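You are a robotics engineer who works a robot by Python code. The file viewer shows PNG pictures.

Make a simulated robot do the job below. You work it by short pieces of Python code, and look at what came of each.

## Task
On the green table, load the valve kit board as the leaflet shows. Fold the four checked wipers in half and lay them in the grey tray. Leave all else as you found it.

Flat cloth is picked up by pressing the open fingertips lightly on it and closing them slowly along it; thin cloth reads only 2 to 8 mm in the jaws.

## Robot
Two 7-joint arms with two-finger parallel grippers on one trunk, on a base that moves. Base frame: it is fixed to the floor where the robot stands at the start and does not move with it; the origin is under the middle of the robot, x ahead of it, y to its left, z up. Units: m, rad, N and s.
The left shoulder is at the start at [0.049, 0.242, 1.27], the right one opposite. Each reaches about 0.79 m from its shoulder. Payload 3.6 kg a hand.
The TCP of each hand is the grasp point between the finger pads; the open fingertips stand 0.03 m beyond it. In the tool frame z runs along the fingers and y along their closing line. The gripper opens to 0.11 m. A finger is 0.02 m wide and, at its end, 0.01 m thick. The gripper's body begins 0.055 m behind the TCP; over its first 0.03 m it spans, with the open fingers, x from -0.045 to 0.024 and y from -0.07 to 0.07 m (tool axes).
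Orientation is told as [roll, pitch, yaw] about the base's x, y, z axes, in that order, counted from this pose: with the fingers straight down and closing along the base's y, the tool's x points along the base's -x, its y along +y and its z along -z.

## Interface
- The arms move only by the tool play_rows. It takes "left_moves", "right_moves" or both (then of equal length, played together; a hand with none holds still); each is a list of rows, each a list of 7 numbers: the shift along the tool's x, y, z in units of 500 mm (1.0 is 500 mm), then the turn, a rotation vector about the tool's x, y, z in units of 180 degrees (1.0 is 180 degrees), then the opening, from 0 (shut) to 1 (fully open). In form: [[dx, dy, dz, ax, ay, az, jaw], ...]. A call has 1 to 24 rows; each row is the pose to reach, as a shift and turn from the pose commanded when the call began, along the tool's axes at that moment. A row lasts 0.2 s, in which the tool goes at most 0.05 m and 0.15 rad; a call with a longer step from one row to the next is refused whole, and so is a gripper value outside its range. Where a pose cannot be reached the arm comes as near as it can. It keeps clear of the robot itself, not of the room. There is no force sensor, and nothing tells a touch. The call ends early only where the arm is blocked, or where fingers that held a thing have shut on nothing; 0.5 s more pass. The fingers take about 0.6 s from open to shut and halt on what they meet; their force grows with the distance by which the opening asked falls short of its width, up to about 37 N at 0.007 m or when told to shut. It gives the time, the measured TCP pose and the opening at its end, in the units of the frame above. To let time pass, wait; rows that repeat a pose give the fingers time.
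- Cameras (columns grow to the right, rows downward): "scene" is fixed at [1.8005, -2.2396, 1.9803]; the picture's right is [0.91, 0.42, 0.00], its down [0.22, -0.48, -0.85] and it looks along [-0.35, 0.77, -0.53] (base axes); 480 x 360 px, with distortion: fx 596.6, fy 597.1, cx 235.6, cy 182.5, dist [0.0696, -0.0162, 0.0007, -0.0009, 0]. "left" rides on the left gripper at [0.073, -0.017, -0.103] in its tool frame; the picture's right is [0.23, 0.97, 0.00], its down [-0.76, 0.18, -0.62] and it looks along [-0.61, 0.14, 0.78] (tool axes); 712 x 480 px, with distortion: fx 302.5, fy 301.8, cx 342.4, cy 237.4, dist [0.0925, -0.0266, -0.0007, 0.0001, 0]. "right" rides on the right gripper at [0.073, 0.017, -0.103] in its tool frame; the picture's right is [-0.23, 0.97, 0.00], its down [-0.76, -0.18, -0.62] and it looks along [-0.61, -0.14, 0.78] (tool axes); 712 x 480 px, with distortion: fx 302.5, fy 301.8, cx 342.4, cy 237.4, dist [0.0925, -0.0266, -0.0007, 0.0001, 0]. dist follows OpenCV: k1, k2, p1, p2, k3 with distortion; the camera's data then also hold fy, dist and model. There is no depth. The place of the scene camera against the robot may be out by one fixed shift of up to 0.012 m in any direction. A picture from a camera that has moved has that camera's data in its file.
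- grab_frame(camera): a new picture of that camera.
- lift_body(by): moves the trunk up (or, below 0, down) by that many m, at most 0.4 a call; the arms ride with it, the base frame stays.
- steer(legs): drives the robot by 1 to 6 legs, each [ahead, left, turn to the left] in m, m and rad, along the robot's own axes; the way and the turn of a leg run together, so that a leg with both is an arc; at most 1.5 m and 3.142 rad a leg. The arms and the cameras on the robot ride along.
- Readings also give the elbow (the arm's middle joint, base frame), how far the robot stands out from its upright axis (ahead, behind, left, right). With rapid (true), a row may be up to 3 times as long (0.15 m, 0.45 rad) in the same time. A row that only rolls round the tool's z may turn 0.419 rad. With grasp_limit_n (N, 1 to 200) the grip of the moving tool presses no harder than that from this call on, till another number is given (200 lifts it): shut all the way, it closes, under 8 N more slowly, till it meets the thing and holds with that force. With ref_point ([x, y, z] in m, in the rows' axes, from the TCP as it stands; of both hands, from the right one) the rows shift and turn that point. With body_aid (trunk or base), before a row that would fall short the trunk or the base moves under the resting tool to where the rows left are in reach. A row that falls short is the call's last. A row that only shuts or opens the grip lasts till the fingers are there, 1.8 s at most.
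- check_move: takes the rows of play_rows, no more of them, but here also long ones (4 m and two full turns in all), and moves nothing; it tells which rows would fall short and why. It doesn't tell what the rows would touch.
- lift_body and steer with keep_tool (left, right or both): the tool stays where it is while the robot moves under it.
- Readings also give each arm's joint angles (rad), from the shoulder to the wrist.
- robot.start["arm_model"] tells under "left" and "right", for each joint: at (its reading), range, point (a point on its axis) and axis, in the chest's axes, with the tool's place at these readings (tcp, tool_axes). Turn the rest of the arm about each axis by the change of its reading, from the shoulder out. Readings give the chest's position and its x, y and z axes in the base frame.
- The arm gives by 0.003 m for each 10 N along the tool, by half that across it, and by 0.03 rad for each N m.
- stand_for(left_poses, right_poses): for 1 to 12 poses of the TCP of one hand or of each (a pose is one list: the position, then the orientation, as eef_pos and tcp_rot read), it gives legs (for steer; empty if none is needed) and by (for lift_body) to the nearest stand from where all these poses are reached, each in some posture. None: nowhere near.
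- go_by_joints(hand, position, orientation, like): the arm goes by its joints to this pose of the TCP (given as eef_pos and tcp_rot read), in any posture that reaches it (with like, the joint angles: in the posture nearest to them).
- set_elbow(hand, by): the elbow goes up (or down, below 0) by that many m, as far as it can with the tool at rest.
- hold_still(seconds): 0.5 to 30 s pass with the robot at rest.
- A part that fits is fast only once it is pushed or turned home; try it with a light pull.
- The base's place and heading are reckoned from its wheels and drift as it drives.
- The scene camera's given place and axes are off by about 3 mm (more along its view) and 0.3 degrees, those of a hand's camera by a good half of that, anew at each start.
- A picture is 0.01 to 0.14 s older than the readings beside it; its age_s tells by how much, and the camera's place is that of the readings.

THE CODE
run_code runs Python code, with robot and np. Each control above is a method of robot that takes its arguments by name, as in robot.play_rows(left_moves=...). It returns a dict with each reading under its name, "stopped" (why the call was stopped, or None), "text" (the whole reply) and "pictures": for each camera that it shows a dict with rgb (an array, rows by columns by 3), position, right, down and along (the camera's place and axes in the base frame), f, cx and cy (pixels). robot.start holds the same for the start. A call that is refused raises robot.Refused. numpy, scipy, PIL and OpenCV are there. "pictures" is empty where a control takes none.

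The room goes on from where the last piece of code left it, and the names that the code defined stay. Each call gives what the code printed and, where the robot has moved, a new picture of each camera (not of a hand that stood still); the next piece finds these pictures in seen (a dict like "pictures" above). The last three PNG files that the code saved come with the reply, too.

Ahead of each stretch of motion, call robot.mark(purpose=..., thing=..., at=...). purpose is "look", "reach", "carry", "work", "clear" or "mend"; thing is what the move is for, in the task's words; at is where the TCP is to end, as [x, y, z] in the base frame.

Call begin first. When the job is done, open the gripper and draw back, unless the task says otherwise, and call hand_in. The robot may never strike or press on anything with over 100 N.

Request:
begin()

```text
The code runs in /workdir/runs/start0.
time: 0.0
left_eef_pos: [0.5266, 0.0667, 1.0827]
left_tcp_rot: [0.003, 0.002, -0.099]
left_gripper_width: 0.1102
left_joint angles: [1.468, 0.257, -1.267, 1.332, 2.121, -2.22, 1.716]
left_elbow: [0.3551, 0.2938, 1.2219]
right_eef_pos: [0.243, -0.5431, 1.1012]
right_tcp_rot: [-0.008, 0.009, 0.0]
right_gripper_width: 0.1102
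right_joint angles: [1.546, 0.031, 1.428, 2.066, -0.794, -2.161, -1.337]
right_elbow: [0.359, -0.281, 1.241]
trunk travel left (down, up): [-0.385, 0.378]
robot x, y, heading: [0.001, 0.0015, 0.002]
stands out: [0.58, 0.33, 0.36, 0.61]
chest position: [0.0301, -0.0002, 1.2716]
chest axes: [[0.9966, 0.0, -0.0825], [0.0, 1.0, 0.0001], [0.0825, -0.0001, 0.9966]]
at 0 s; pictures: scene, right, left
```

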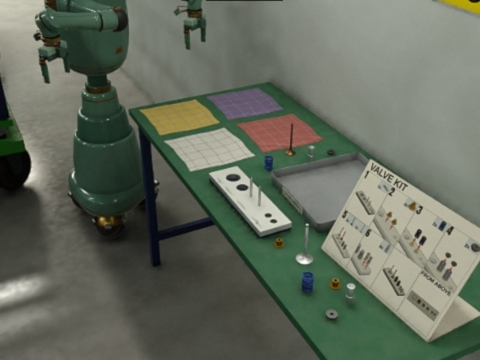

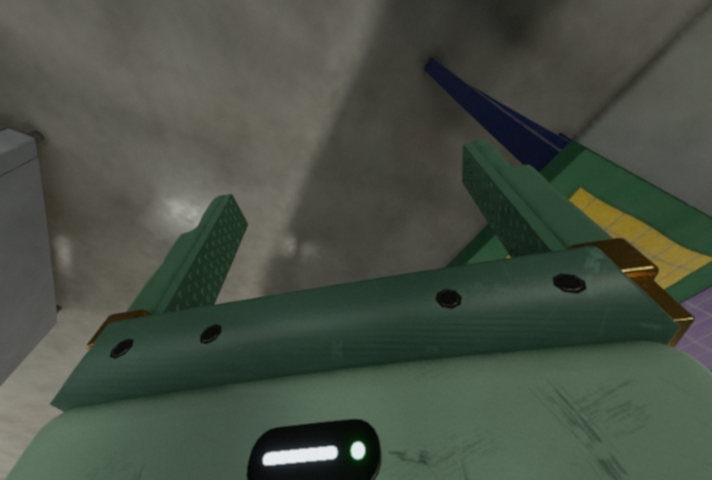

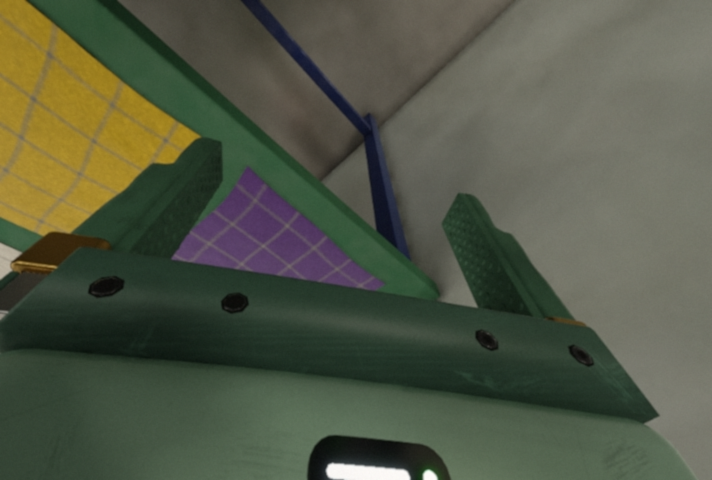

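```python
import cv2, json
from PIL import Image
print(robot.start.keys())
for k,v in robot.start.items():
    if k not in('pictures',): print(k, v)
P=robot.start['pictures']
for c,p in P.items():
    print(c,{k:v for k,v in p.items() if k!='rgb'})
im=P['scene']['rgb']
Image.fromarray(im).resize((1920,1440),Image.LANCZOS).save('s.png')
Image.fromarray(im[150:350,310:480]).resize((170*8,200*8),Image.BICUBIC).save('leaf.png')
Image.fromarray(im[110:330,190:380]).resize((190*7,220*7),Image.BICUBIC).save('parts.png')
```

```text
dict_keys(['stopped', 'text', 'time', 'left_eef_pos', 'left_tcp_rot', 'left_gripper_width', 'left_joint angles', 'left_elbow', 'right_eef_pos', 'right_tcp_rot', 'right_gripper_width', 'right_joint angles', 'right_elbow', 'trunk travel left (down, up)', 'robot x, y, heading', 'stands out', 'chest position', 'chest axes', 'pictures', 'arm_model'])
stopped None
text time: 0.0
left_eef_pos: [0.5266, 0.0667, 1.0827]
left_tcp_rot: [0.003, 0.002, -0.099]
left_gripper_width: 0.1102
left_joint angles: [1.468, 0.257, -1.267, 1.332, 2.121, -2.22, 1.716]
left_elbow: [0.3551, 0.2938, 1.2219]
right_eef_pos: [0.243, -0.5431, 1.1012]
right_tcp_rot: [-0.008, 0.009, 0.0]
right_gripper_width: 0.1102
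right_joint angles: [1.546, 0.031, 1.428, 2.066, -0.794, -2.161, -1.337]
right_elbow: [0.359, -0.281, 1.241]
trunk travel left (down, up): [-0.385, 0.378]
robot x, y, heading: [0.001, 0.0015, 0.002]
stands out: [0.58, 0.33, 0.36, 0.61]
chest position: [0.0301, -0.0002, 1.2716]
chest axes: [[0.9966, 0.0, -0.0825], [0.0, 1.0, 0.0001], [0.0825, -0.0001, 0.9966]]
time 0.0
left_eef_pos [0.5266, 0.0667, 1.0827]
left_tcp_rot [0.003, 0.002, -0.099]
left_gripper_width 0.1102
left_joint angles [1.468, 0.257, -1.267, 1.332, 2.121, -2.22, 1.716]
left_elbow [0.3551, 0.2938, 1.2219]
right_eef_pos [0.243, -0.5431, 1.1012]
right_tcp_rot [-0.008, 0.009, 0.0]
right_gripper_width 0.1102
right_joint angles [1.546, 0.031, 1.428, 2.066, -0.794, -2.161, -1.337]
right_elbow [0.359, -0.281, 1.241]
trunk travel left (down, up) [-0.385, 0.378]
robot x, y, heading [0.001, 0.0015, 0.002]
stands out [0.58, 0.33, 0.36, 0.61]
chest position [0.0301, -0.0002, 1.2716]
chest axes [[0.9966, 0.0, -0.0825], [0.0, 1.0, 0.0001], [0.0825, -0.0001, 0.9966]]
arm_model {'left': {'at': [1.46852, 0.25604, -1.26781, 1.33221, 2.12075, -2.22076, 1.71548], 'range': [[-1.15192, 2.96706], [-0.40143, 2.56563], [-2.56563, 2.56563], [0.03491, 2.51327], [-2.86234, 2.86234], [-2.86234, 2.86234], [-3.00197, 3.00197]], 'point': [[0.0193, 0.1738, 0.0002], [0.0193, 0.2419, 0.0002], [0.1094, 0.2656, -0.009], [0.3275, 0.294, -0.0225], [0.3981, 0.2303, -0.0049], [0.4942, 0.0663, 0.0424], [0.4987, 0.0666, -0.0125]], 'axis': [[0.0, -1.0, 0.0001], [0.1015, 0.0001, 0.9948], [-0.9624, -0.2532, 0.0982], [-0.0217, -0.2887, -0.9572], [-0.4905, 0.8373, -0.2415], [-0.8787, 0.2067, 0.4304], [-0.082, -0.0038, 0.9966]], 'slides': [False, False, False, False, False, False, False], 'tcp': [0.5097, 0.0671, -0.147], 'tool_axes': [[-0.9918, 0.0985, -0.0812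], [0.0979, 0.9951, 0.0119], [0.082, 0.0038, -0.9966]]}, 'right': {'at': [1.54549, 0.03229, 1.42838, 2.06647, -0.79447, -2.16089, -1.33675], 'range': [[-1.15192, 2.96706], [-0.40143, 2.56563], [-2.56563, 2.56563], [0.03491, 2.51327], [-2.86234, 2.86234], [-2.86234, 2.86234], [-3.00197, 3.00197]], 'point': [[0.0193, -0.1735, 0.0002], [0.0193, -0.2416, 0.0003], [0.1129, -0.2446, -0.0021], [0.3302, -0.2805, -0.0033], [0.3094, -0.3738, 0.0107], [0.2114, -0.5412, 0.0376], [0.2155, -0.5417, -0.0172]], 'axis': [[0.0, -1.0, 0.0001], [-0.0247, -0.0001, -0.9997], [0.9992, -0.0323, -0.0247], [-0.0291, -0.142, -0.9894], [-0.5003, -0.8549, 0.1374], [-0.8025, -0.2054, -0.5602], [0.075, -0.0087, -0.9971]], 'slides': [False, False, False, False, False, False, False], 'tcp': [0.2256, -0.5429, -0.1518], 'tool_axes': [[-0.9972, -0.0004, -0.075], [0.0003, 1.0, -0.0087], [0.075, -0.0087, -0.9971]]}}
scene {'position': array([ 1.8005, -2.2396,  1.9803]), 'right': array([0.9083, 0.4184, 0.    ]), 'down': array([ 0.2221, -0.4822, -0.8475]), 'along': array([-0.3546,  0.7697, -0.5309]), 'f': 596.6, 'cx': 235.6, 'cy': 182.5, 'fy': 597.1, 'dist': array([ 0.0696, -0.0162,  0.0007, -0.0009,  0.    ]), 'model': 'radial', 'age_s': 0.038}
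right {'position': array([ 0.1707, -0.5256,  1.2054]), 'right': array([ 0.2269,  0.9739, -0.0098]), 'down': array([ 0.7668, -0.1724,  0.6183]), 'along': array([ 0.6006, -0.1478, -0.7858]), 'f': 302.5, 'cx': 342.4, 'cy': 237.4, 'fy': 301.8, 'dist': array([ 0.0925, -0.0266, -0.0007,  0.0001,  0.    ]), 'model': 'radial', 'age_s': 0.05}
left {'position': array([0.4525, 0.057 , 1.1859]), 'right': array([-0.1299,  0.9915,  0.0045]), 'down': array([0.7761, 0.0989, 0.6228]), 'along': array([ 0.6171,  0.0844, -0.7824]), 'f': 302.5, 'cx': 342.4, 'cy': 237.4, 'fy': 301.8, 'dist': array([ 0.0925, -0.0266, -0.0007,  0.0001,  0.    ]), 'model': 'radial', 'age_s': 0.034}
at 0 s; pictures: s.png, leaf.png, parts.png
```

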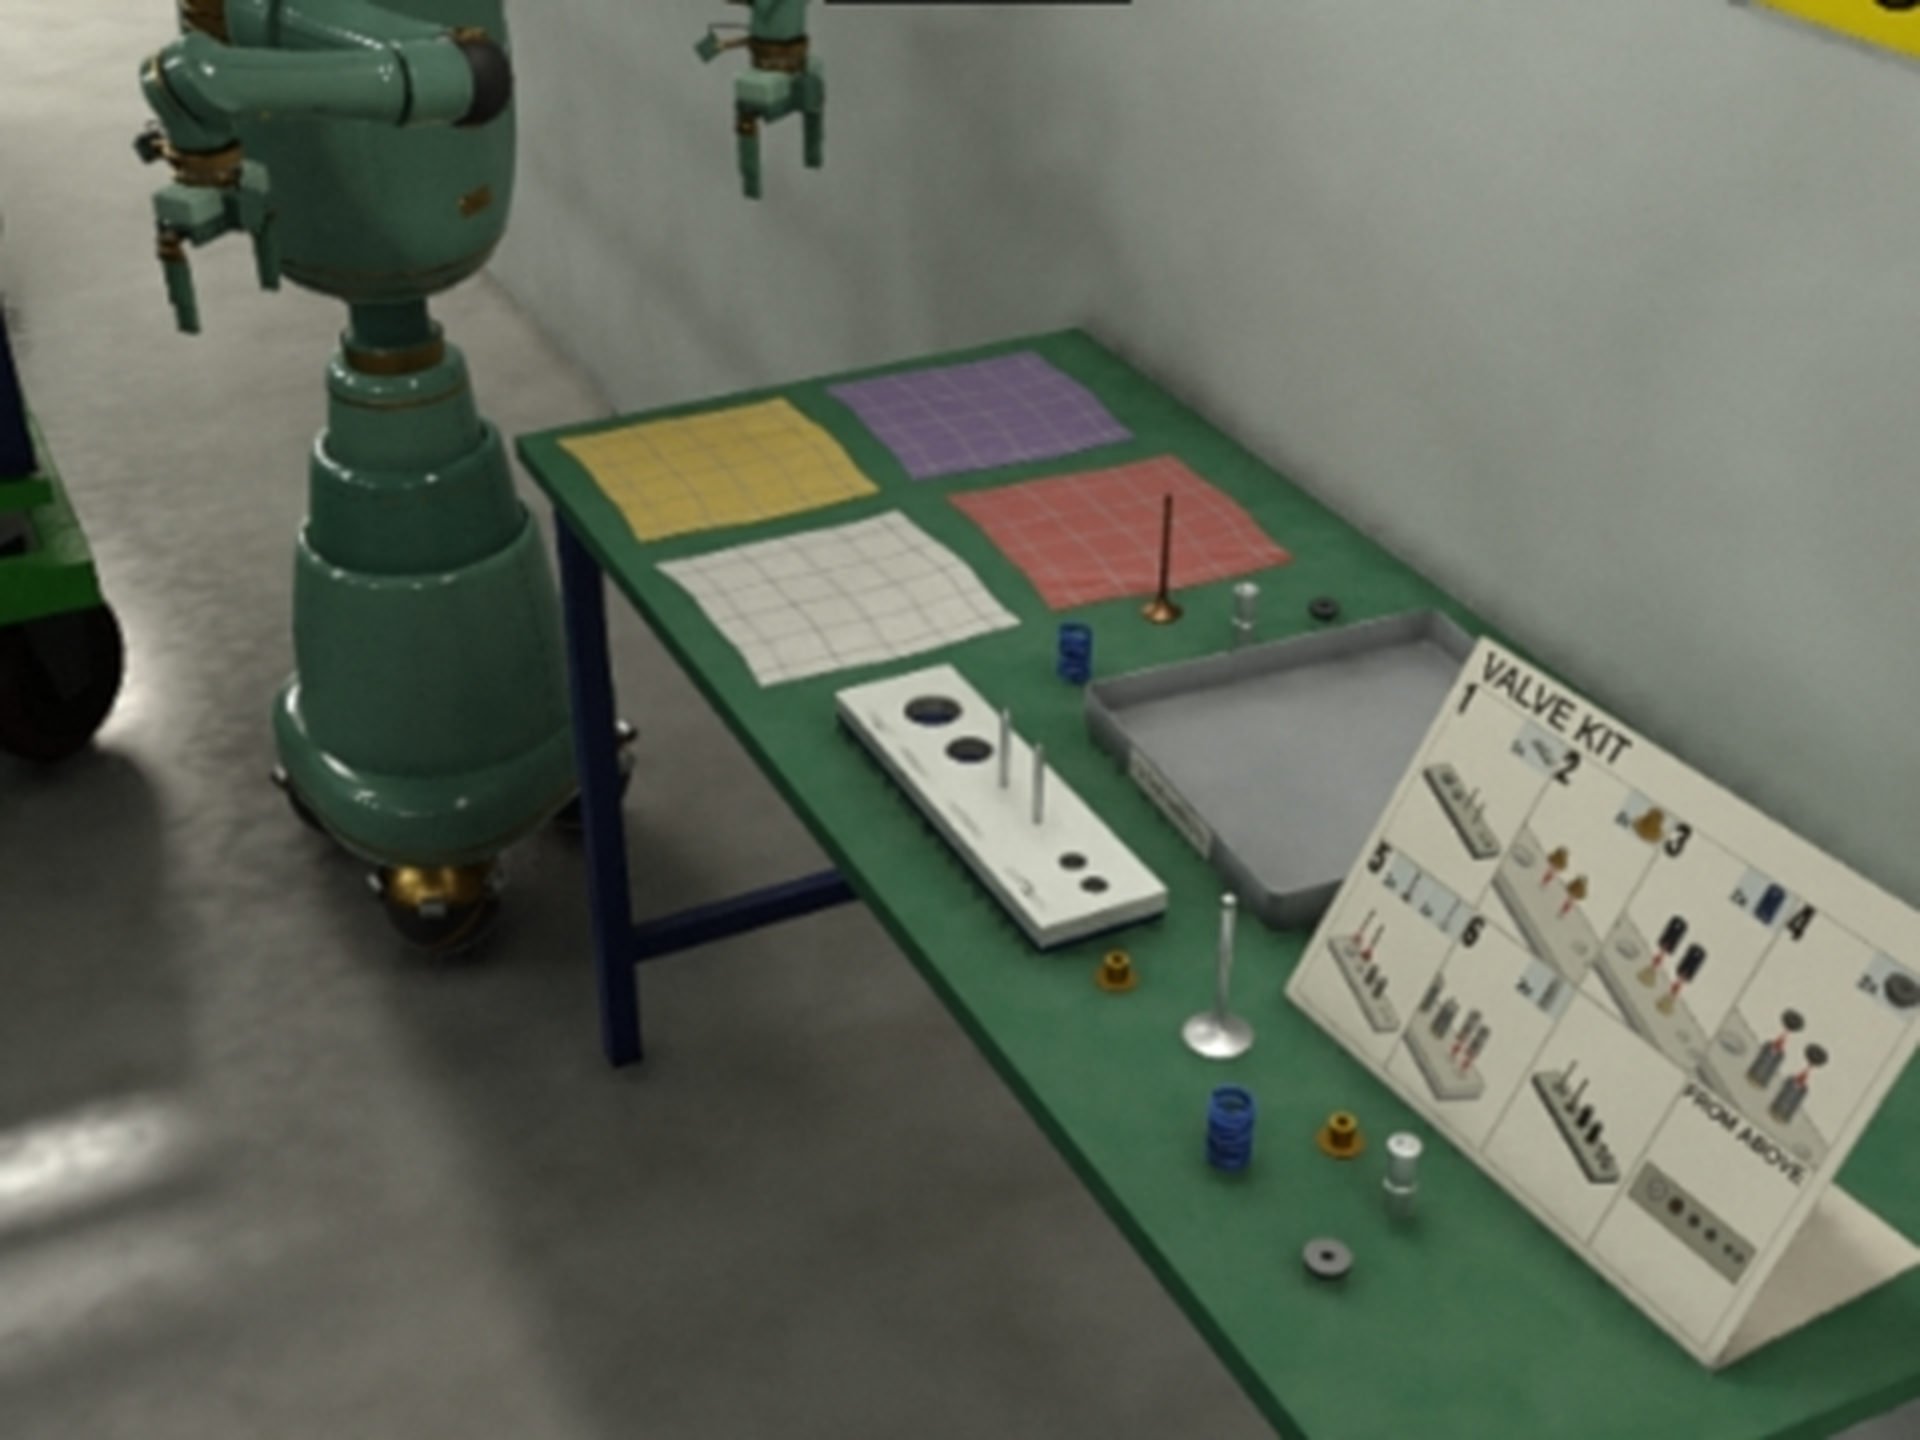

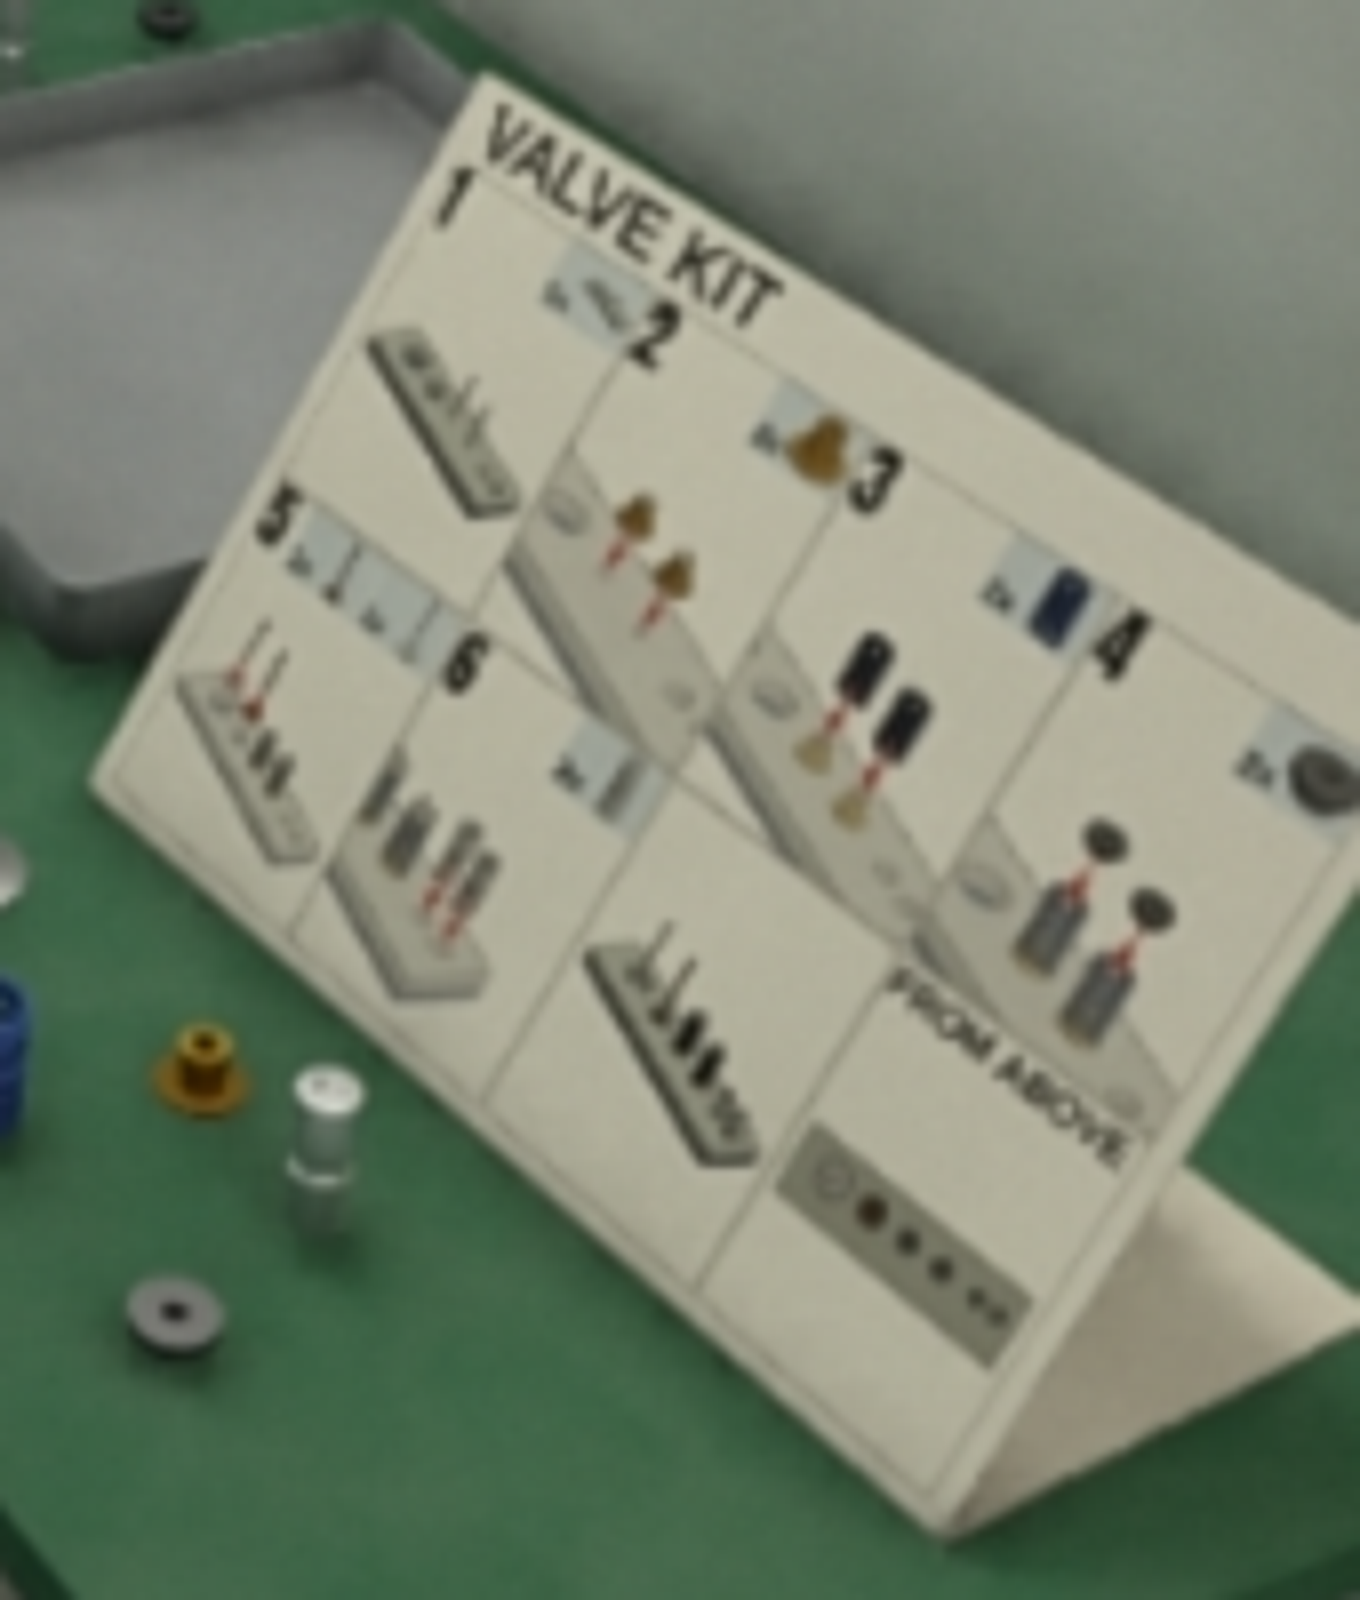

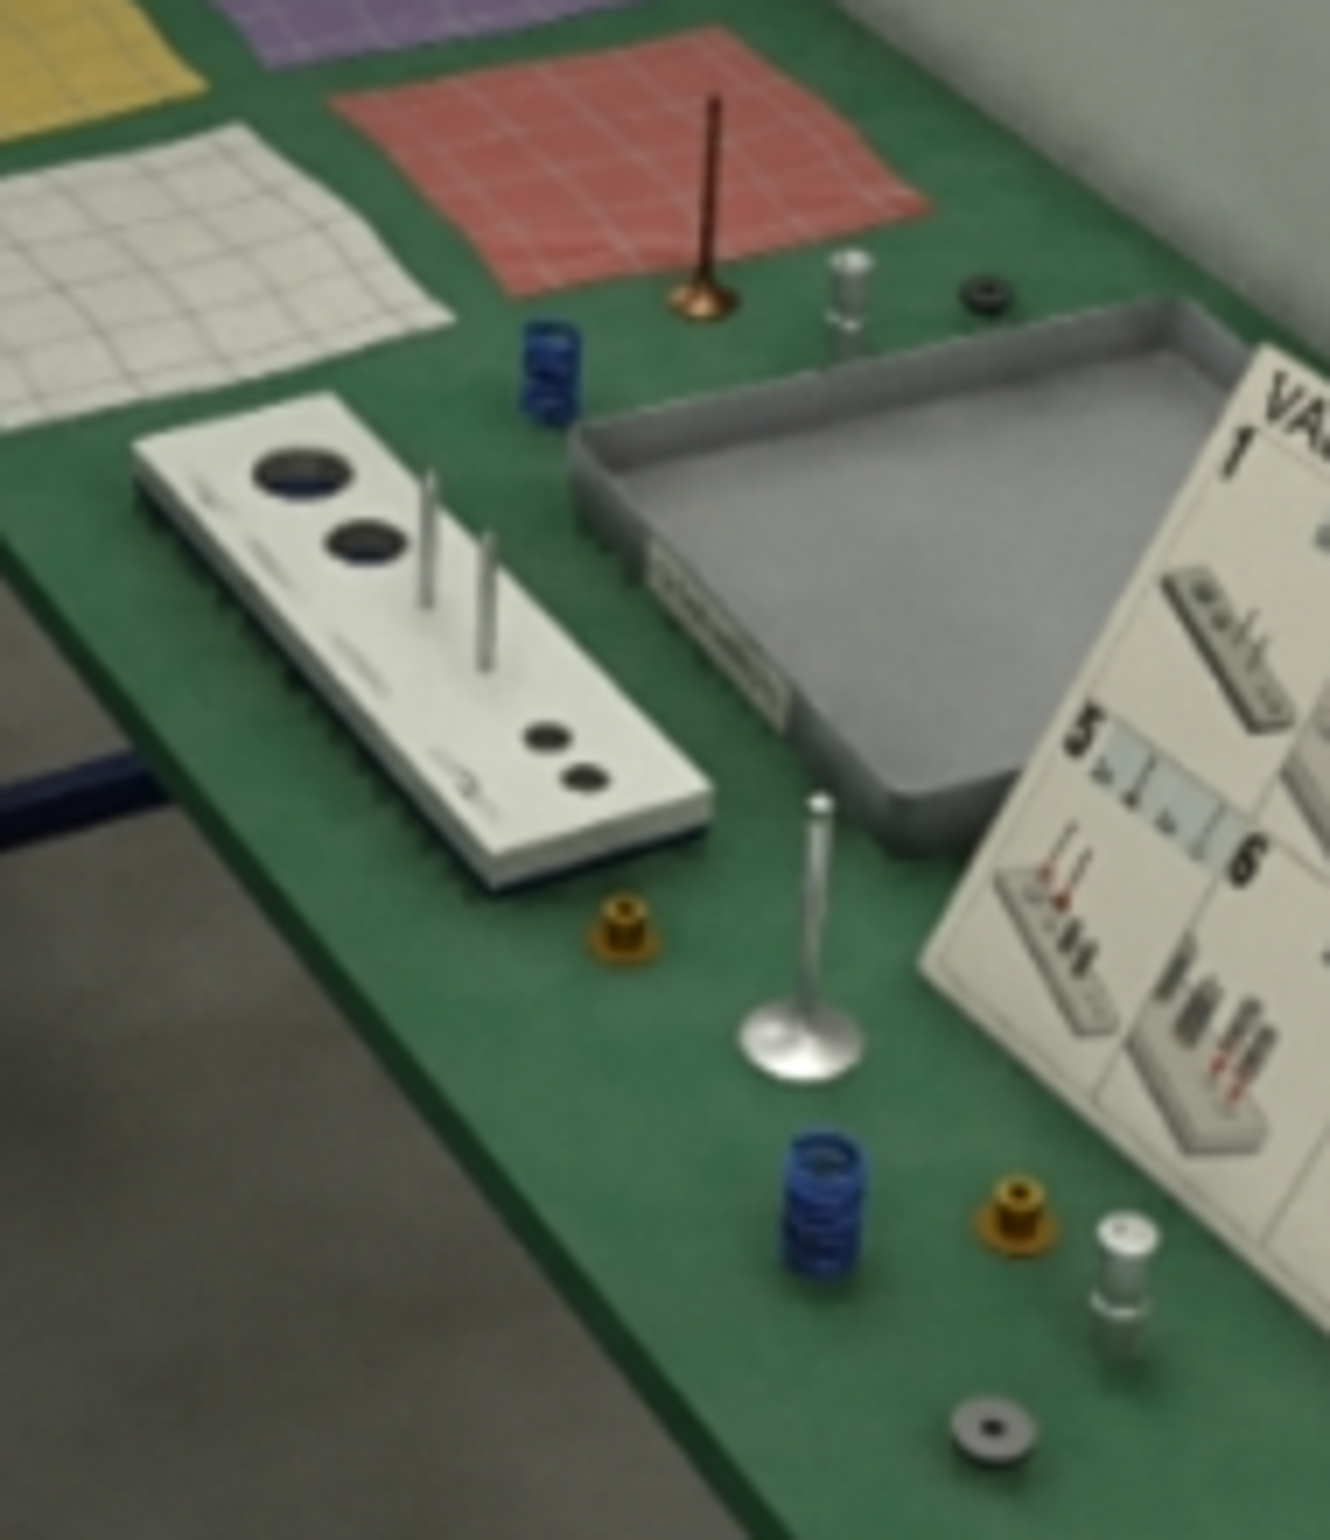

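```python
from scipy.spatial.transform import Rotation as Rot
np.set_printoptions(precision=4,suppress=True,linewidth=160)
def Kmat(p): return np.array([[p['f'],0,p['cx']],[0,p.get('fy',p['f']),p['cy']],[0,0,1.]])
def Rc(p):
    R=np.array([p['right'],p['down'],p['along']],float)
    U,_,Vt=np.linalg.svd(R); return U@Vt
def ray(p,uv):
    uv=np.array(uv,float).reshape(-1,1,2)
    n=cv2.undistortPointsIter(uv,Kmat(p),np.array(p['dist'],float),None,None,(3,50,1e-9)).reshape(-1,2)
    d=np.c_[n,np.ones(len(n))]@Rc(p)
    d/=np.linalg.norm(d,axis=1)[:,None]
    return d if len(d)>1 else d[0]
def onz(p,uv,z):
    d=ray(p,uv); o=np.array(p['position'],float)
    if d.ndim==1: return o+d*(z-o[2])/d[2]
    return o+d*((z-o[2])/d[:,2])[:,None]
def proj(p,X):
    X=np.array(X,float).reshape(-1,3)
    Xc=(X-np.array(p['position']))@Rc(p).T
    uv,_=cv2.projectPoints(Xc,np.zeros(3),np.zeros(3),Kmat(p),np.array(p['dist'],float))
    uv=uv.reshape(-1,2)
    return uv if len(uv)>1 else uv[0]
def tri(obs):
    A=np.zeros((3,3));b=np.zeros(3)
    L=[]
    for p,uv in obs:
        d=ray(p,uv);o=np.array(p['position'],float);M=np.eye(3)-np.outer(d,d);A+=M;b+=M@o;L.append((M,o))
    X=np.linalg.solve(A,b)
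    return X,[round(float(np.linalg.norm(M@(X-o))),4) for M,o in L]
S0=P['scene'];L0=P['left'];R0=P['right']
print('purple near-left',tri([(S0,(828/4-.4,388/4-.4)),(L0,(248,167))]))
print('purple far',tri([(S0,(1033/4-.4,351/4-.4)),(L0,(384,283))]))
print('table corner',tri([(S0,(1078/4-.4,327/4-.4)),(L0,(441,295))]))
print('yellow',tri([(S0,(557/4-.4,440/4-.4)),(R0,(580,188))]))
print('tablecorner',tri([(S0,(517/4-.4,438/4-.4)),(R0,(586,148))]))
```

```text
purple near-left (array([ 0.625 , -0.0225,  0.8676]), [0.0088, 0.0088])
purple far (array([0.7978, 0.1734, 0.8639]), [0.0083, 0.0083])
table corner (array([0.8163, 0.2718, 0.8601]), [0.0075, 0.0075])
yellow (array([ 0.4295, -0.2794,  0.8658]), [0.0119, 0.0119])
tablecorner (array([ 0.3791, -0.2817,  0.8599]), [0.0116, 0.0116])
at 0 s; pictures: none, as the robot has not moved
```

```python
ZT=0.86
def s4(u,v): return (u/4-.375,v/4-.375)
pts={'tc_nl':(517,438),'tc_fl':(1078,327),'edge_near':(1300,1432),'far_right':(1915,1375),'edge_end':(1790,1432),'y1':(557,440),'y2':(783,398),'y3':(880,489),'y4':(642,542),
'p1':(828,388),'p2':(1033,351),'p3':(1135,435),'p4':(912,480),'w1':(657,565),'w2':(898,510),'w3':(1020,623),'w4':(762,686),'r1':(947,497),'r2':(1172,455),'r3':(1295,558),'r4':(1053,609),
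'springA':(1075,676),'valveCu':(1161,612),'lifterA':(1243,640),'retA':(1323,610),'seatA':(1116,980),'valveSt':(1218,1035),'springB':(1230,1158),'seatB':(1341,1143),'lifterB':(1400,1210),'retB':(1327,1262),
'board1':(836,720),'board2':(1042,950),'board3':(1166,915),'leaf1':(1286,993),'leaf2':(1715,1368),'tray1':(1090,735),'tray2':(1275,930)}
for k,v in pts.items(): print(k,onz(S0,s4(*v),ZT))
def topdown(p,z,x0,x1,y0,y1,res=0.001,img=None):
    xs=np.arange(x0,x1,res);ys=np.arange(y1,y0,-res)
    X,Y=np.meshgrid(xs,ys);W=np.c_[X.ravel(),Y.ravel(),np.full(X.size,z)]
    Xc=(W-np.array(p['position']))@Rc(p).T
    x=Xc[:,0]/Xc[:,2];y=Xc[:,1]/Xc[:,2];r2=x*x+y*y;k1,k2,p1,p2,k3=p['dist']
    f=1+k1*r2+k2*r2*r2
    u=(x*f+2*p1*x*y+p2*(r2+2*x*x))*p['f']+p['cx'];v=(y*f+p1*(r2+2*y*y)+2*p2*x*y)*p.get('fy',p['f'])+p['cy']
    bad=(Xc[:,2]<=0)|(r2>2.6);u[bad]=-10;v[bad]=-10
    return cv2.remap(p['rgb'] if img is None else img,u.reshape(X.shape).astype('f4'),v.reshape(X.shape).astype('f4'),cv2.INTER_CUBIC)
t=topdown(S0,ZT,0.2,2.0,-1.6,0.4,0.0015)
for x in np.arange(0.2,2.0,.2):
    c=int((x-.2)/.0015);cv2.line(t,(c,0),(c,t.shape[0]),(255,255,0),1);cv2.putText(t,'%.1f'%x,(c+2,15),0,.5,(255,0,0),1)
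for y in np.arange(-1.6,.4,.2):
    r=int((.4-y)/.0015);cv2.line(t,(0,r),(t.shape[1],r),(255,255,0),1);cv2.putText(t,'%.1f'%y,(2,r-3),0,.5,(255,0,0),1)
Image.fromarray(t).save('top.png')
```

```text
tc_nl [ 0.3743 -0.2611  0.86  ]
tc_fl [0.8144 0.2886 0.86  ]
edge_near [ 1.5767 -1.2435  0.86  ]
far_right [ 1.9024 -1.0394  0.86  ]
edge_end [ 1.8403 -1.1183  0.86  ]
y1 [ 0.4165 -0.247   0.86  ]
y2 [ 0.588  -0.0442  0.86  ]
y3 [ 0.7897 -0.2063  0.86  ]
y4 [ 0.6243 -0.4155  0.86  ]
p1 [0.6218 0.002  0.86  ]
p2 [0.7934 0.1987 0.86  ]
p3 [0.9863 0.031  0.86  ]
p4 [ 0.8111 -0.1728  0.86  ]
w1 [ 0.6631 -0.4517  0.86  ]
w2 [ 0.8281 -0.2424  0.86  ]
w3 [ 1.0367 -0.4081  0.86  ]
w4 [ 0.869  -0.6138  0.86  ]
r1 [ 0.8617 -0.1938  0.86  ]
r2 [1.0408 0.0001 0.86  ]
r3 [ 1.2343 -0.1723  0.86  ]
r4 [ 1.0548 -0.3697  0.86  ]
springA [ 1.1215 -0.4778  0.86  ]
valveCu [ 1.1513 -0.3318  0.86  ]
lifterA [ 1.2401 -0.3503  0.86  ]
retA [ 1.2912 -0.2633  0.86  ]
seatA [ 1.3189 -0.8826  0.86  ]
valveSt [ 1.4104 -0.9119  0.86  ]
springB [ 1.4612 -1.0335  0.86  ]
seatB [ 1.5257 -0.9867  0.86  ]
lifterB [ 1.5803 -1.0337  0.86  ]
retB [ 1.5503 -1.1007  0.86  ]
board1 [ 0.9569 -0.638   0.86  ]
board2 [ 1.2536 -0.8717  0.86  ]
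board3 [ 1.3247 -0.789   0.86  ]
leaf1 [ 1.4405 -0.8436  0.86  ]
leaf2 [ 1.792  -1.0861  0.86  ]
tray1 [ 1.1717 -0.5667  0.86  ]
tray2 [ 1.4086 -0.7718  0.86  ]
at 0 s; pictures: top.png
```

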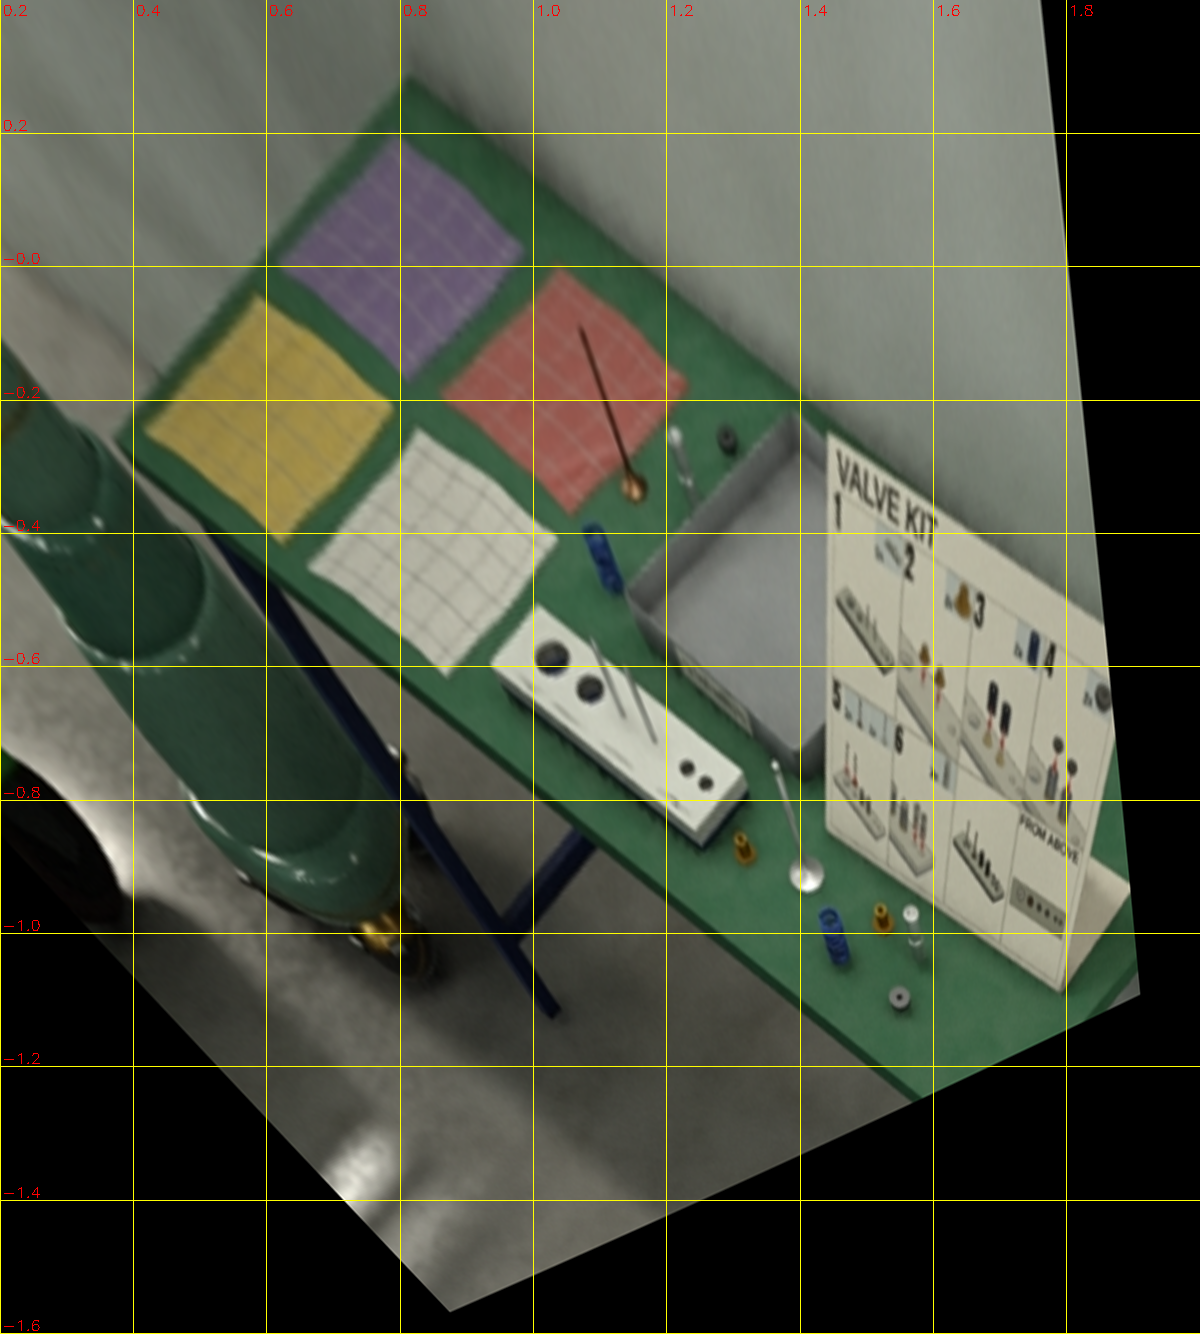

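```python
TO=np.array([0.3743,-0.2611]);ang=np.arctan2(-0.9824,1.2024)
Ua=np.array([np.cos(ang),np.sin(ang)]);Va=np.array([-np.sin(ang),np.cos(ang)])
def toT(X): X=np.array(X,float);d=X[:2]-TO;return np.r_[d@Ua,d@Va,X[2:]]
def frT(u,v,z=None):
    xy=TO+Ua*u+Va*v
    return xy if z is None else np.r_[xy,z]
for k,v in pts.items(): print(k,toT(onz(S0,s4(*v),ZT)))
print('wheel',onz(S0,s4(50,755),0),toT(onz(S0,s4(50,755),0)))
for z in (0.2,0.3): print('trolley corner',onz(S0,s4(95,590),z),toT(onz(S0,s4(95,590),z)),toT(onz(S0,s4(25,410),z)))
print('leg',toT(onz(S0,s4(625,1062),0)))
print('robot wheel',onz(S0,s4(440,945),0))
for uv in [(57,310),(40,135),(0,375),(55,325)]:
    print(uv,[ (z,onz(R0,uv,z)[:2],toT(onz(R0,uv,z))[:2]) for z in (0,0.1,0.5,0.8)])
print('leg R',toT(onz(R0,(428,65),0)))
Image.fromarray(cv2.resize(np.clip(R0['rgb'][60:440,0:200]*1.5,0,255).astype('u1'),None,fx=3,fy=3,interpolation=cv2.INTER_CUBIC)).save('r.png')
t=topdown(R0,0,-1.5,2.5,-3.5,0.5,0.004)
for x in np.arange(-1.5,2.5,.5):
    c=int((x+1.5)/.004);cv2.line(t,(c,0),(c,t.shape[0]),(255,255,0),1);cv2.putText(t,'%.1f'%x,(c+2,15),0,.5,(255,0,0),1)
for y in np.arange(-3.5,.5,.5):
    r=int((.5-y)/.004);cv2.line(t,(0,r),(t.shape[1],r),(255,255,0),1);cv2.putText(t,'%.1f'%y,(2,r-3),0,.5,(255,0,0),1)
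Image.fromarray(t).save('top.png')
```

```text
tc_nl [-0.   -0.    0.86]
tc_fl [-0.007   0.7042  0.86  ]
edge_near [1.5527 0.     0.86  ]
far_right [1.6758 0.3641 0.86  ]
edge_end [1.6777 0.2637 0.86  ]
y1 [0.0237 0.0376 0.86  ]
y2 [0.0283 0.3032 0.86  ]
y3 [0.287  0.3052 0.86  ]
y4 [0.2913 0.0386 0.86  ]
p1 [0.0252 0.3603 0.86  ]
p2 [0.0337 0.6212 0.86  ]
p3 [0.2891 0.6134 0.86  ]
p4 [0.2824 0.3448 0.86  ]
w1 [0.3443 0.0351 0.86  ]
w2 [0.3396 0.3016 0.86  ]
w3 [0.606  0.3052 0.86  ]
w4 [0.6062 0.0399 0.86  ]
r1 [0.3348 0.3605 0.86  ]
r2 [0.3509 0.624  0.86  ]
r3 [0.6098 0.6128 0.86  ]
r4 [0.5957 0.3464 0.86  ]
springA [0.7157 0.3049 0.86  ]
valveCu [0.6464 0.4368 0.86  ]
lifterA [0.7269 0.4787 0.86  ]
retA [0.7114 0.5784 0.86  ]
seatA [1.1247 0.1164 0.86  ]
valveSt [1.2141 0.1516 0.86  ]
springB [1.3304 0.0895 0.86  ]
seatB [1.3508 0.1666 0.86  ]
lifterB [1.4227 0.1647 0.86  ]
retB [1.4419 0.0939 0.86  ]
board1 [0.6896 0.0767 0.86  ]
board2 [1.0672 0.0835 0.86  ]
board3 [1.07   0.1925 0.86  ]
leaf1 [1.1941 0.2235 0.86  ]
leaf2 [1.6199 0.2581 0.86  ]
tray1 [0.8109 0.2679 0.86  ]
tray2 [1.124  0.2589 0.86  ]
wheel [-0.7314  0.0011  0.    ] [-1.0221 -0.4965  0.    ]
trolley corner [-0.7446  0.1683  0.2   ] [-1.1381 -0.3754  0.2   ] [-1.8692 -0.3712  0.2   ]
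trolley corner [-0.6016  0.033   0.3   ] [-0.9418 -0.3897  0.3   ] [-1.6318 -0.3857  0.3   ]
leg [0.0506 0.0424 0.    ]
robot wheel [ 0.0832 -0.153   0.    ]
(57, 310) [(0, array([ 1.2562, -2.5243]), array([ 2.1149, -1.1946])), (0.1, array([ 1.1662, -2.3585]), array([ 1.9402, -1.1232])), (0.5, array([ 0.8059, -1.6953]), array([ 1.2417, -0.8375])), (0.8, array([ 0.5358, -1.1978]), array([ 0.7177, -0.6232]))]
(40, 135) [(0, array([ 0.349 , -1.7727]), array([ 0.9368, -1.1866])), (0.1, array([ 0.3342, -1.6693]), array([ 0.8599, -1.1159])), (0.5, array([ 0.275 , -1.2554]), array([ 0.5522, -0.8328])), (0.8, array([ 0.2307, -0.945 ]), array([ 0.3215, -0.6205]))]
(0, 375) [(0, array([ 1.7876, -3.459 ]), array([ 3.1178, -1.5823])), (0.1, array([ 1.6534, -3.2157]), array([ 2.8599, -1.4787])), (0.5, array([ 1.1169, -2.2422]), array([ 1.8285, -1.0643])), (0.8, array([ 0.7145, -1.5122]), array([ 1.055 , -0.7536]))]
(55, 325) [(0, array([ 1.3764, -2.6449]), array([ 2.2843, -1.212 ])), (0.1, array([ 1.2764, -2.4691]), array([ 2.0956, -1.1391])), (0.5, array([ 0.8763, -1.7658]), array([ 1.3408, -0.8477])), (0.8, array([ 0.5762, -1.2384]), array([ 0.7747, -0.6291]))]
leg R [0.062  0.0044 0.    ]
at 0 s; pictures: r.png, top.png
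```

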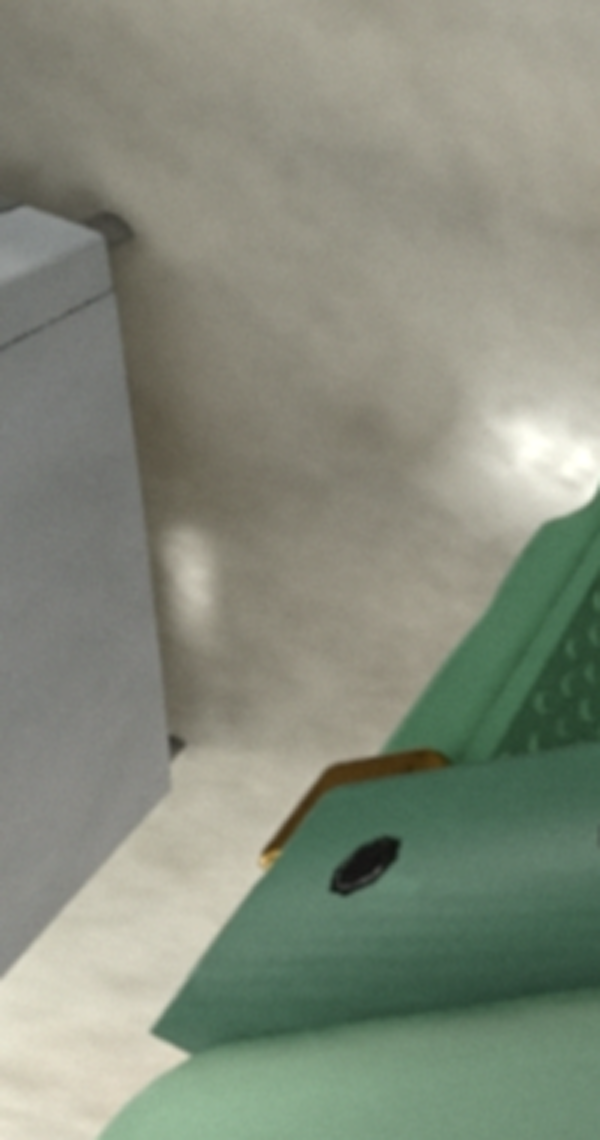

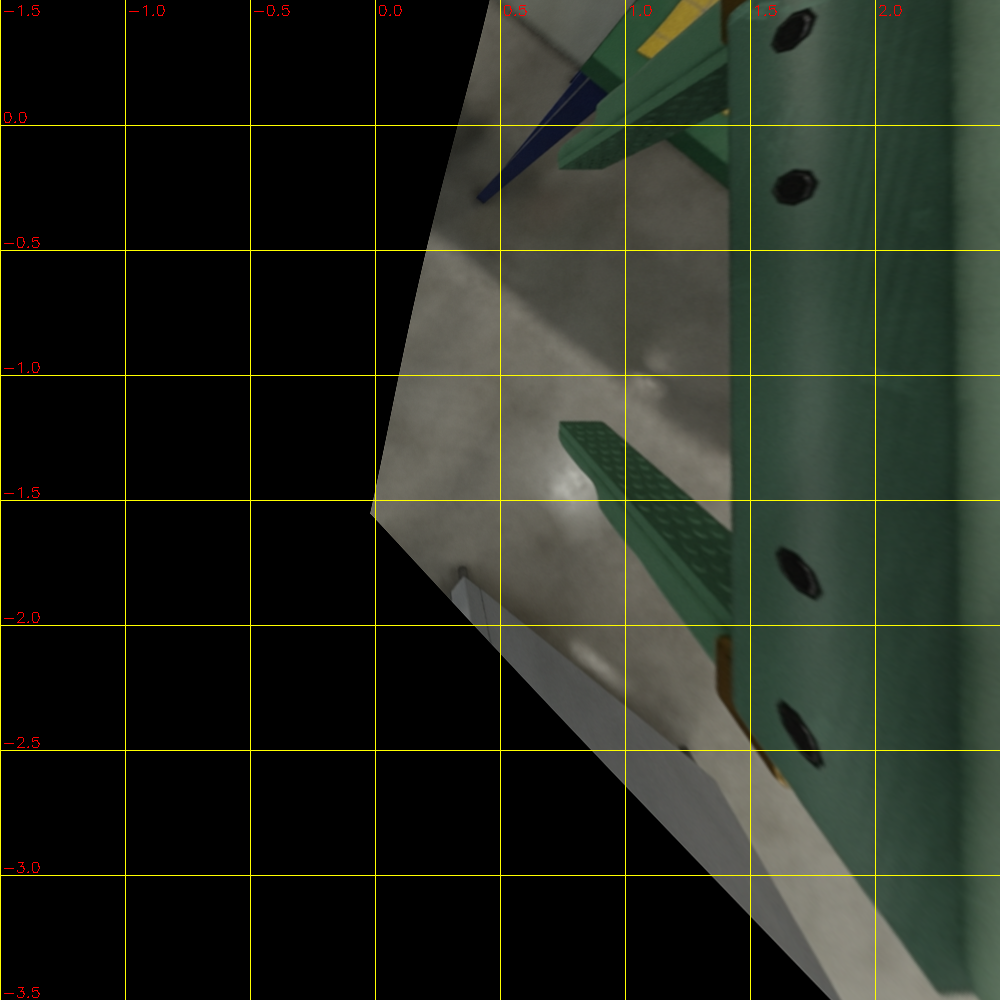

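```python
H=ang+np.pi/2;print(H)
def pose(u,v,z,yaw=0,pitch=0): return list(frT(u,v,z))+[0,pitch,H+yaw]
def sf(**k):
    try:
        r=robot.stand_for(**k); print(r['text'])
        return r
    except Exception as e: print('ERR',e)
r=sf(left_poses=[pose(.71,.58,.89)])
print({k:v for k,v in r.items() if k!='text'})
r=sf(left_poses=[pose(.71,.58,.89),pose(.87,.135,.95),pose(.65,.44,.95),pose(.71,.30,.9)],right_poses=[pose(1.44,.09,.89),pose(.9,.135,.95),pose(1.12,.11,.89)])
r=sf(left_poses=[pose(.87,.135,.95)],right_poses=[pose(1.44,.09,.89),pose(.9,.135,.95),pose(1.12,.11,.89)])
# robot body profile from the scene picture
for uv in [(272,720),(632,735),(295,560),(545,560),(315,450),(497,440),(330,375),(465,365),(350,320),(432,315),(300,285),(490,260),(515,130)]:
    d=ray(S0,s4(*uv));o=S0['position'];t=-(o[:2]@d[:2])/(d[:2]@d[:2]);X=o+t*d;print(uv,X,np.linalg.norm(X[:2]))
print('leaf top',[ (z,toT(onz(S0,s4(1482,638),z))) for z in (1.1,1.12,1.14,1.16,1.18)])
```

```text
0.8857555959138179
legs: [[0.9, -0.825, 0.0], [0.0, 0.0, -0.262]]
by: 0.0
{'stopped': None, 'legs': [[0.9, -0.825, 0.0], [0.0, 0.0, -0.262]], 'by': 0.0, 'pictures': {}}
legs: [[0.9, -0.825, 0.0], [0.0, 0.0, 0.262]]
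by: 0.0
legs: [[0.9, -0.9, 0.0], [0.0, 0.0, 0.524]]
by: -0.1
(272, 720) [-0.1526 -0.142   0.2933] 0.208439918389176
(632, 735) [0.2214 0.1465 0.2031] 0.2654858995023859
(295, 560) [-0.109  -0.0972  0.5222] 0.14607020327734255
(545, 560) [0.139  0.0987 0.4835] 0.17045832875705655
(315, 450) [-0.0759 -0.0655  0.6711] 0.10021398909769016
(497, 440) [0.1011 0.0743 0.6611] 0.12548138808147444
(330, 375) [-0.0522 -0.0441  0.7691] 0.06835412501439107
(465, 365) [0.0772 0.0579 0.7666] 0.09650001607239336
(350, 320) [-0.0269 -0.0222  0.8381] 0.03490164725547108
(432, 315) [0.0506 0.0389 0.8358] 0.0638114056837115
(300, 285) [-0.0663 -0.0567  0.889 ] 0.08721546338105177
(490, 260) [0.1145 0.0831 0.9025] 0.1414819602908971
(515, 130) [0.1536 0.1078 1.063 ] 0.18764243055768823
leaf top [(1.1, array([1.1509, 0.401 , 1.1   ])), (1.12, array([1.1783, 0.3776, 1.12  ])), (1.14, array([1.2056, 0.3541, 1.14  ])), (1.16, array([1.233 , 0.3307, 1.16  ])), (1.18, array([1.2604, 0.3073, 1.18  ]))]
at 0 s; pictures: scene
```

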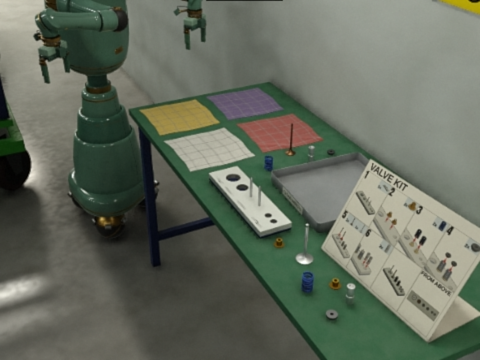

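```python
RD=np.diag([-1.,1,-1])
def rpy2R(r): return Rot.from_euler('xyz',r).as_matrix()@RD
def R2rpy(R): return Rot.from_matrix(R@RD).as_euler('xyz')
ST=dict(robot.start); LOG=[]
def upd(r,show=True):
    for k,v in r.items():
        if k not in('pictures','text'): ST[k]=v
    if show:
        s='t=%.1f stopped=%s'%(ST['time'],r.get('stopped'))
        for h in('left','right'):
            e=np.array(ST[h+'_tcp_rot'])-[0,0,H]
            s+='\n %s T=%s rpy=%s w=%.4f q=%s elb=%s'%(h,toT(ST[h+'_eef_pos']),np.degrees(e).round(1),ST[h+'_gripper_width'],ST[h+'_joint angles'],toT(ST[h+'_elbow']).round(2))
        b=ST['robot x, y, heading'];s+='\n base T=%s head=%.1f chest=%s'%(toT(b[:2]),np.degrees(b[2]-H),toT(ST['chest position']))
        print(s)
    return r
def leg_to(cur,u,v,hd):
    # constant-twist leg from cur=(x,y,h) to table pose
    xy=frT(u,v);th=H+np.radians(hd)-cur[2];d=xy-np.array(cur[:2]);a=-(cur[2]+th/2)
    w=np.array([[np.cos(a),-np.sin(a)],[np.sin(a),np.cos(a)]])@d/np.sinc(th/2/np.pi)
    return [float(w[0]),float(w[1]),float(th)],(xy[0],xy[1],H+np.radians(hd))
def drive(*wps,**k):
    cur=ST['robot x, y, heading'];legs=[]
    for w in wps:
        l,cur=leg_to(cur,*w);legs.append(l)
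    print('legs',np.round(legs,3).tolist())
    return upd(robot.steer(legs=legs,**k))
print(np.array(ST['left_eef_pos'])+rpy2R(ST['left_tcp_rot'])@[0.073,-0.017,-0.103],L0['position'])
robot.mark(purpose='reach',thing='valve kit board',at=[float(x) for x in frT(0.91,0.08,1.083)])
r=drive((-0.2,-0.45,0),(0.98,-0.45,0))
print(r['text'])
```

```text
[0.4525 0.0567 1.1858] [0.4525 0.057  1.1859]
legs [[-0.277, -0.423, 0.884], [0.0, -1.18, 0.0]]
t=11.0 stopped=None
 left T=[0.9101 0.0968 1.0827] rpy=[ 0.2  0.1 -4.1] w=0.1102 q=[1.47, 0.255, -1.269, 1.332, 2.122, -2.222, 1.716] elb=[ 0.69 -0.08  1.22]
 right T=[ 1.5273 -0.1699  1.1019] rpy=[-0.5  0.5  1.6] w=0.1102 q=[1.546, 0.033, 1.428, 2.066, -0.796, -2.161, -1.337] elb=[ 1.26 -0.06  1.24]
 base T=[ 0.9907 -0.425 ] head=1.3 chest=[ 0.9903 -0.3975  1.2716]
time: 11.0
left_eef_pos: [1.1403, -0.762, 1.0827]
left_tcp_rot: [0.004, 0.001, 0.815]
left_gripper_width: 0.1102
left_joint angles: [1.47, 0.255, -1.269, 1.332, 2.122, -2.222, 1.716]
left_elbow: [0.8561, -0.7589, 1.2229]
right_eef_pos: [1.4495, -1.359, 1.1019]
right_tcp_rot: [-0.009, 0.009, 0.913]
right_gripper_width: 0.1102
right_joint angles: [1.546, 0.033, 1.428, 2.066, -0.796, -2.161, -1.337]
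right_elbow: [1.3131, -1.1073, 1.241]
trunk travel left (down, up): [-0.385, 0.378]
robot x, y, heading: [0.8726, -1.2171, 0.909]
stands out: [0.58, 0.3, 0.36, 0.61]
chest position: [0.8897, -1.1955, 1.2716]
chest axes: [[0.6094, 0.7886, -0.0825], [-0.7913, 0.6114, -0.0004], [0.0501, 0.0655, 0.9966]]
at 11 s; pictures: scene, right, left
```

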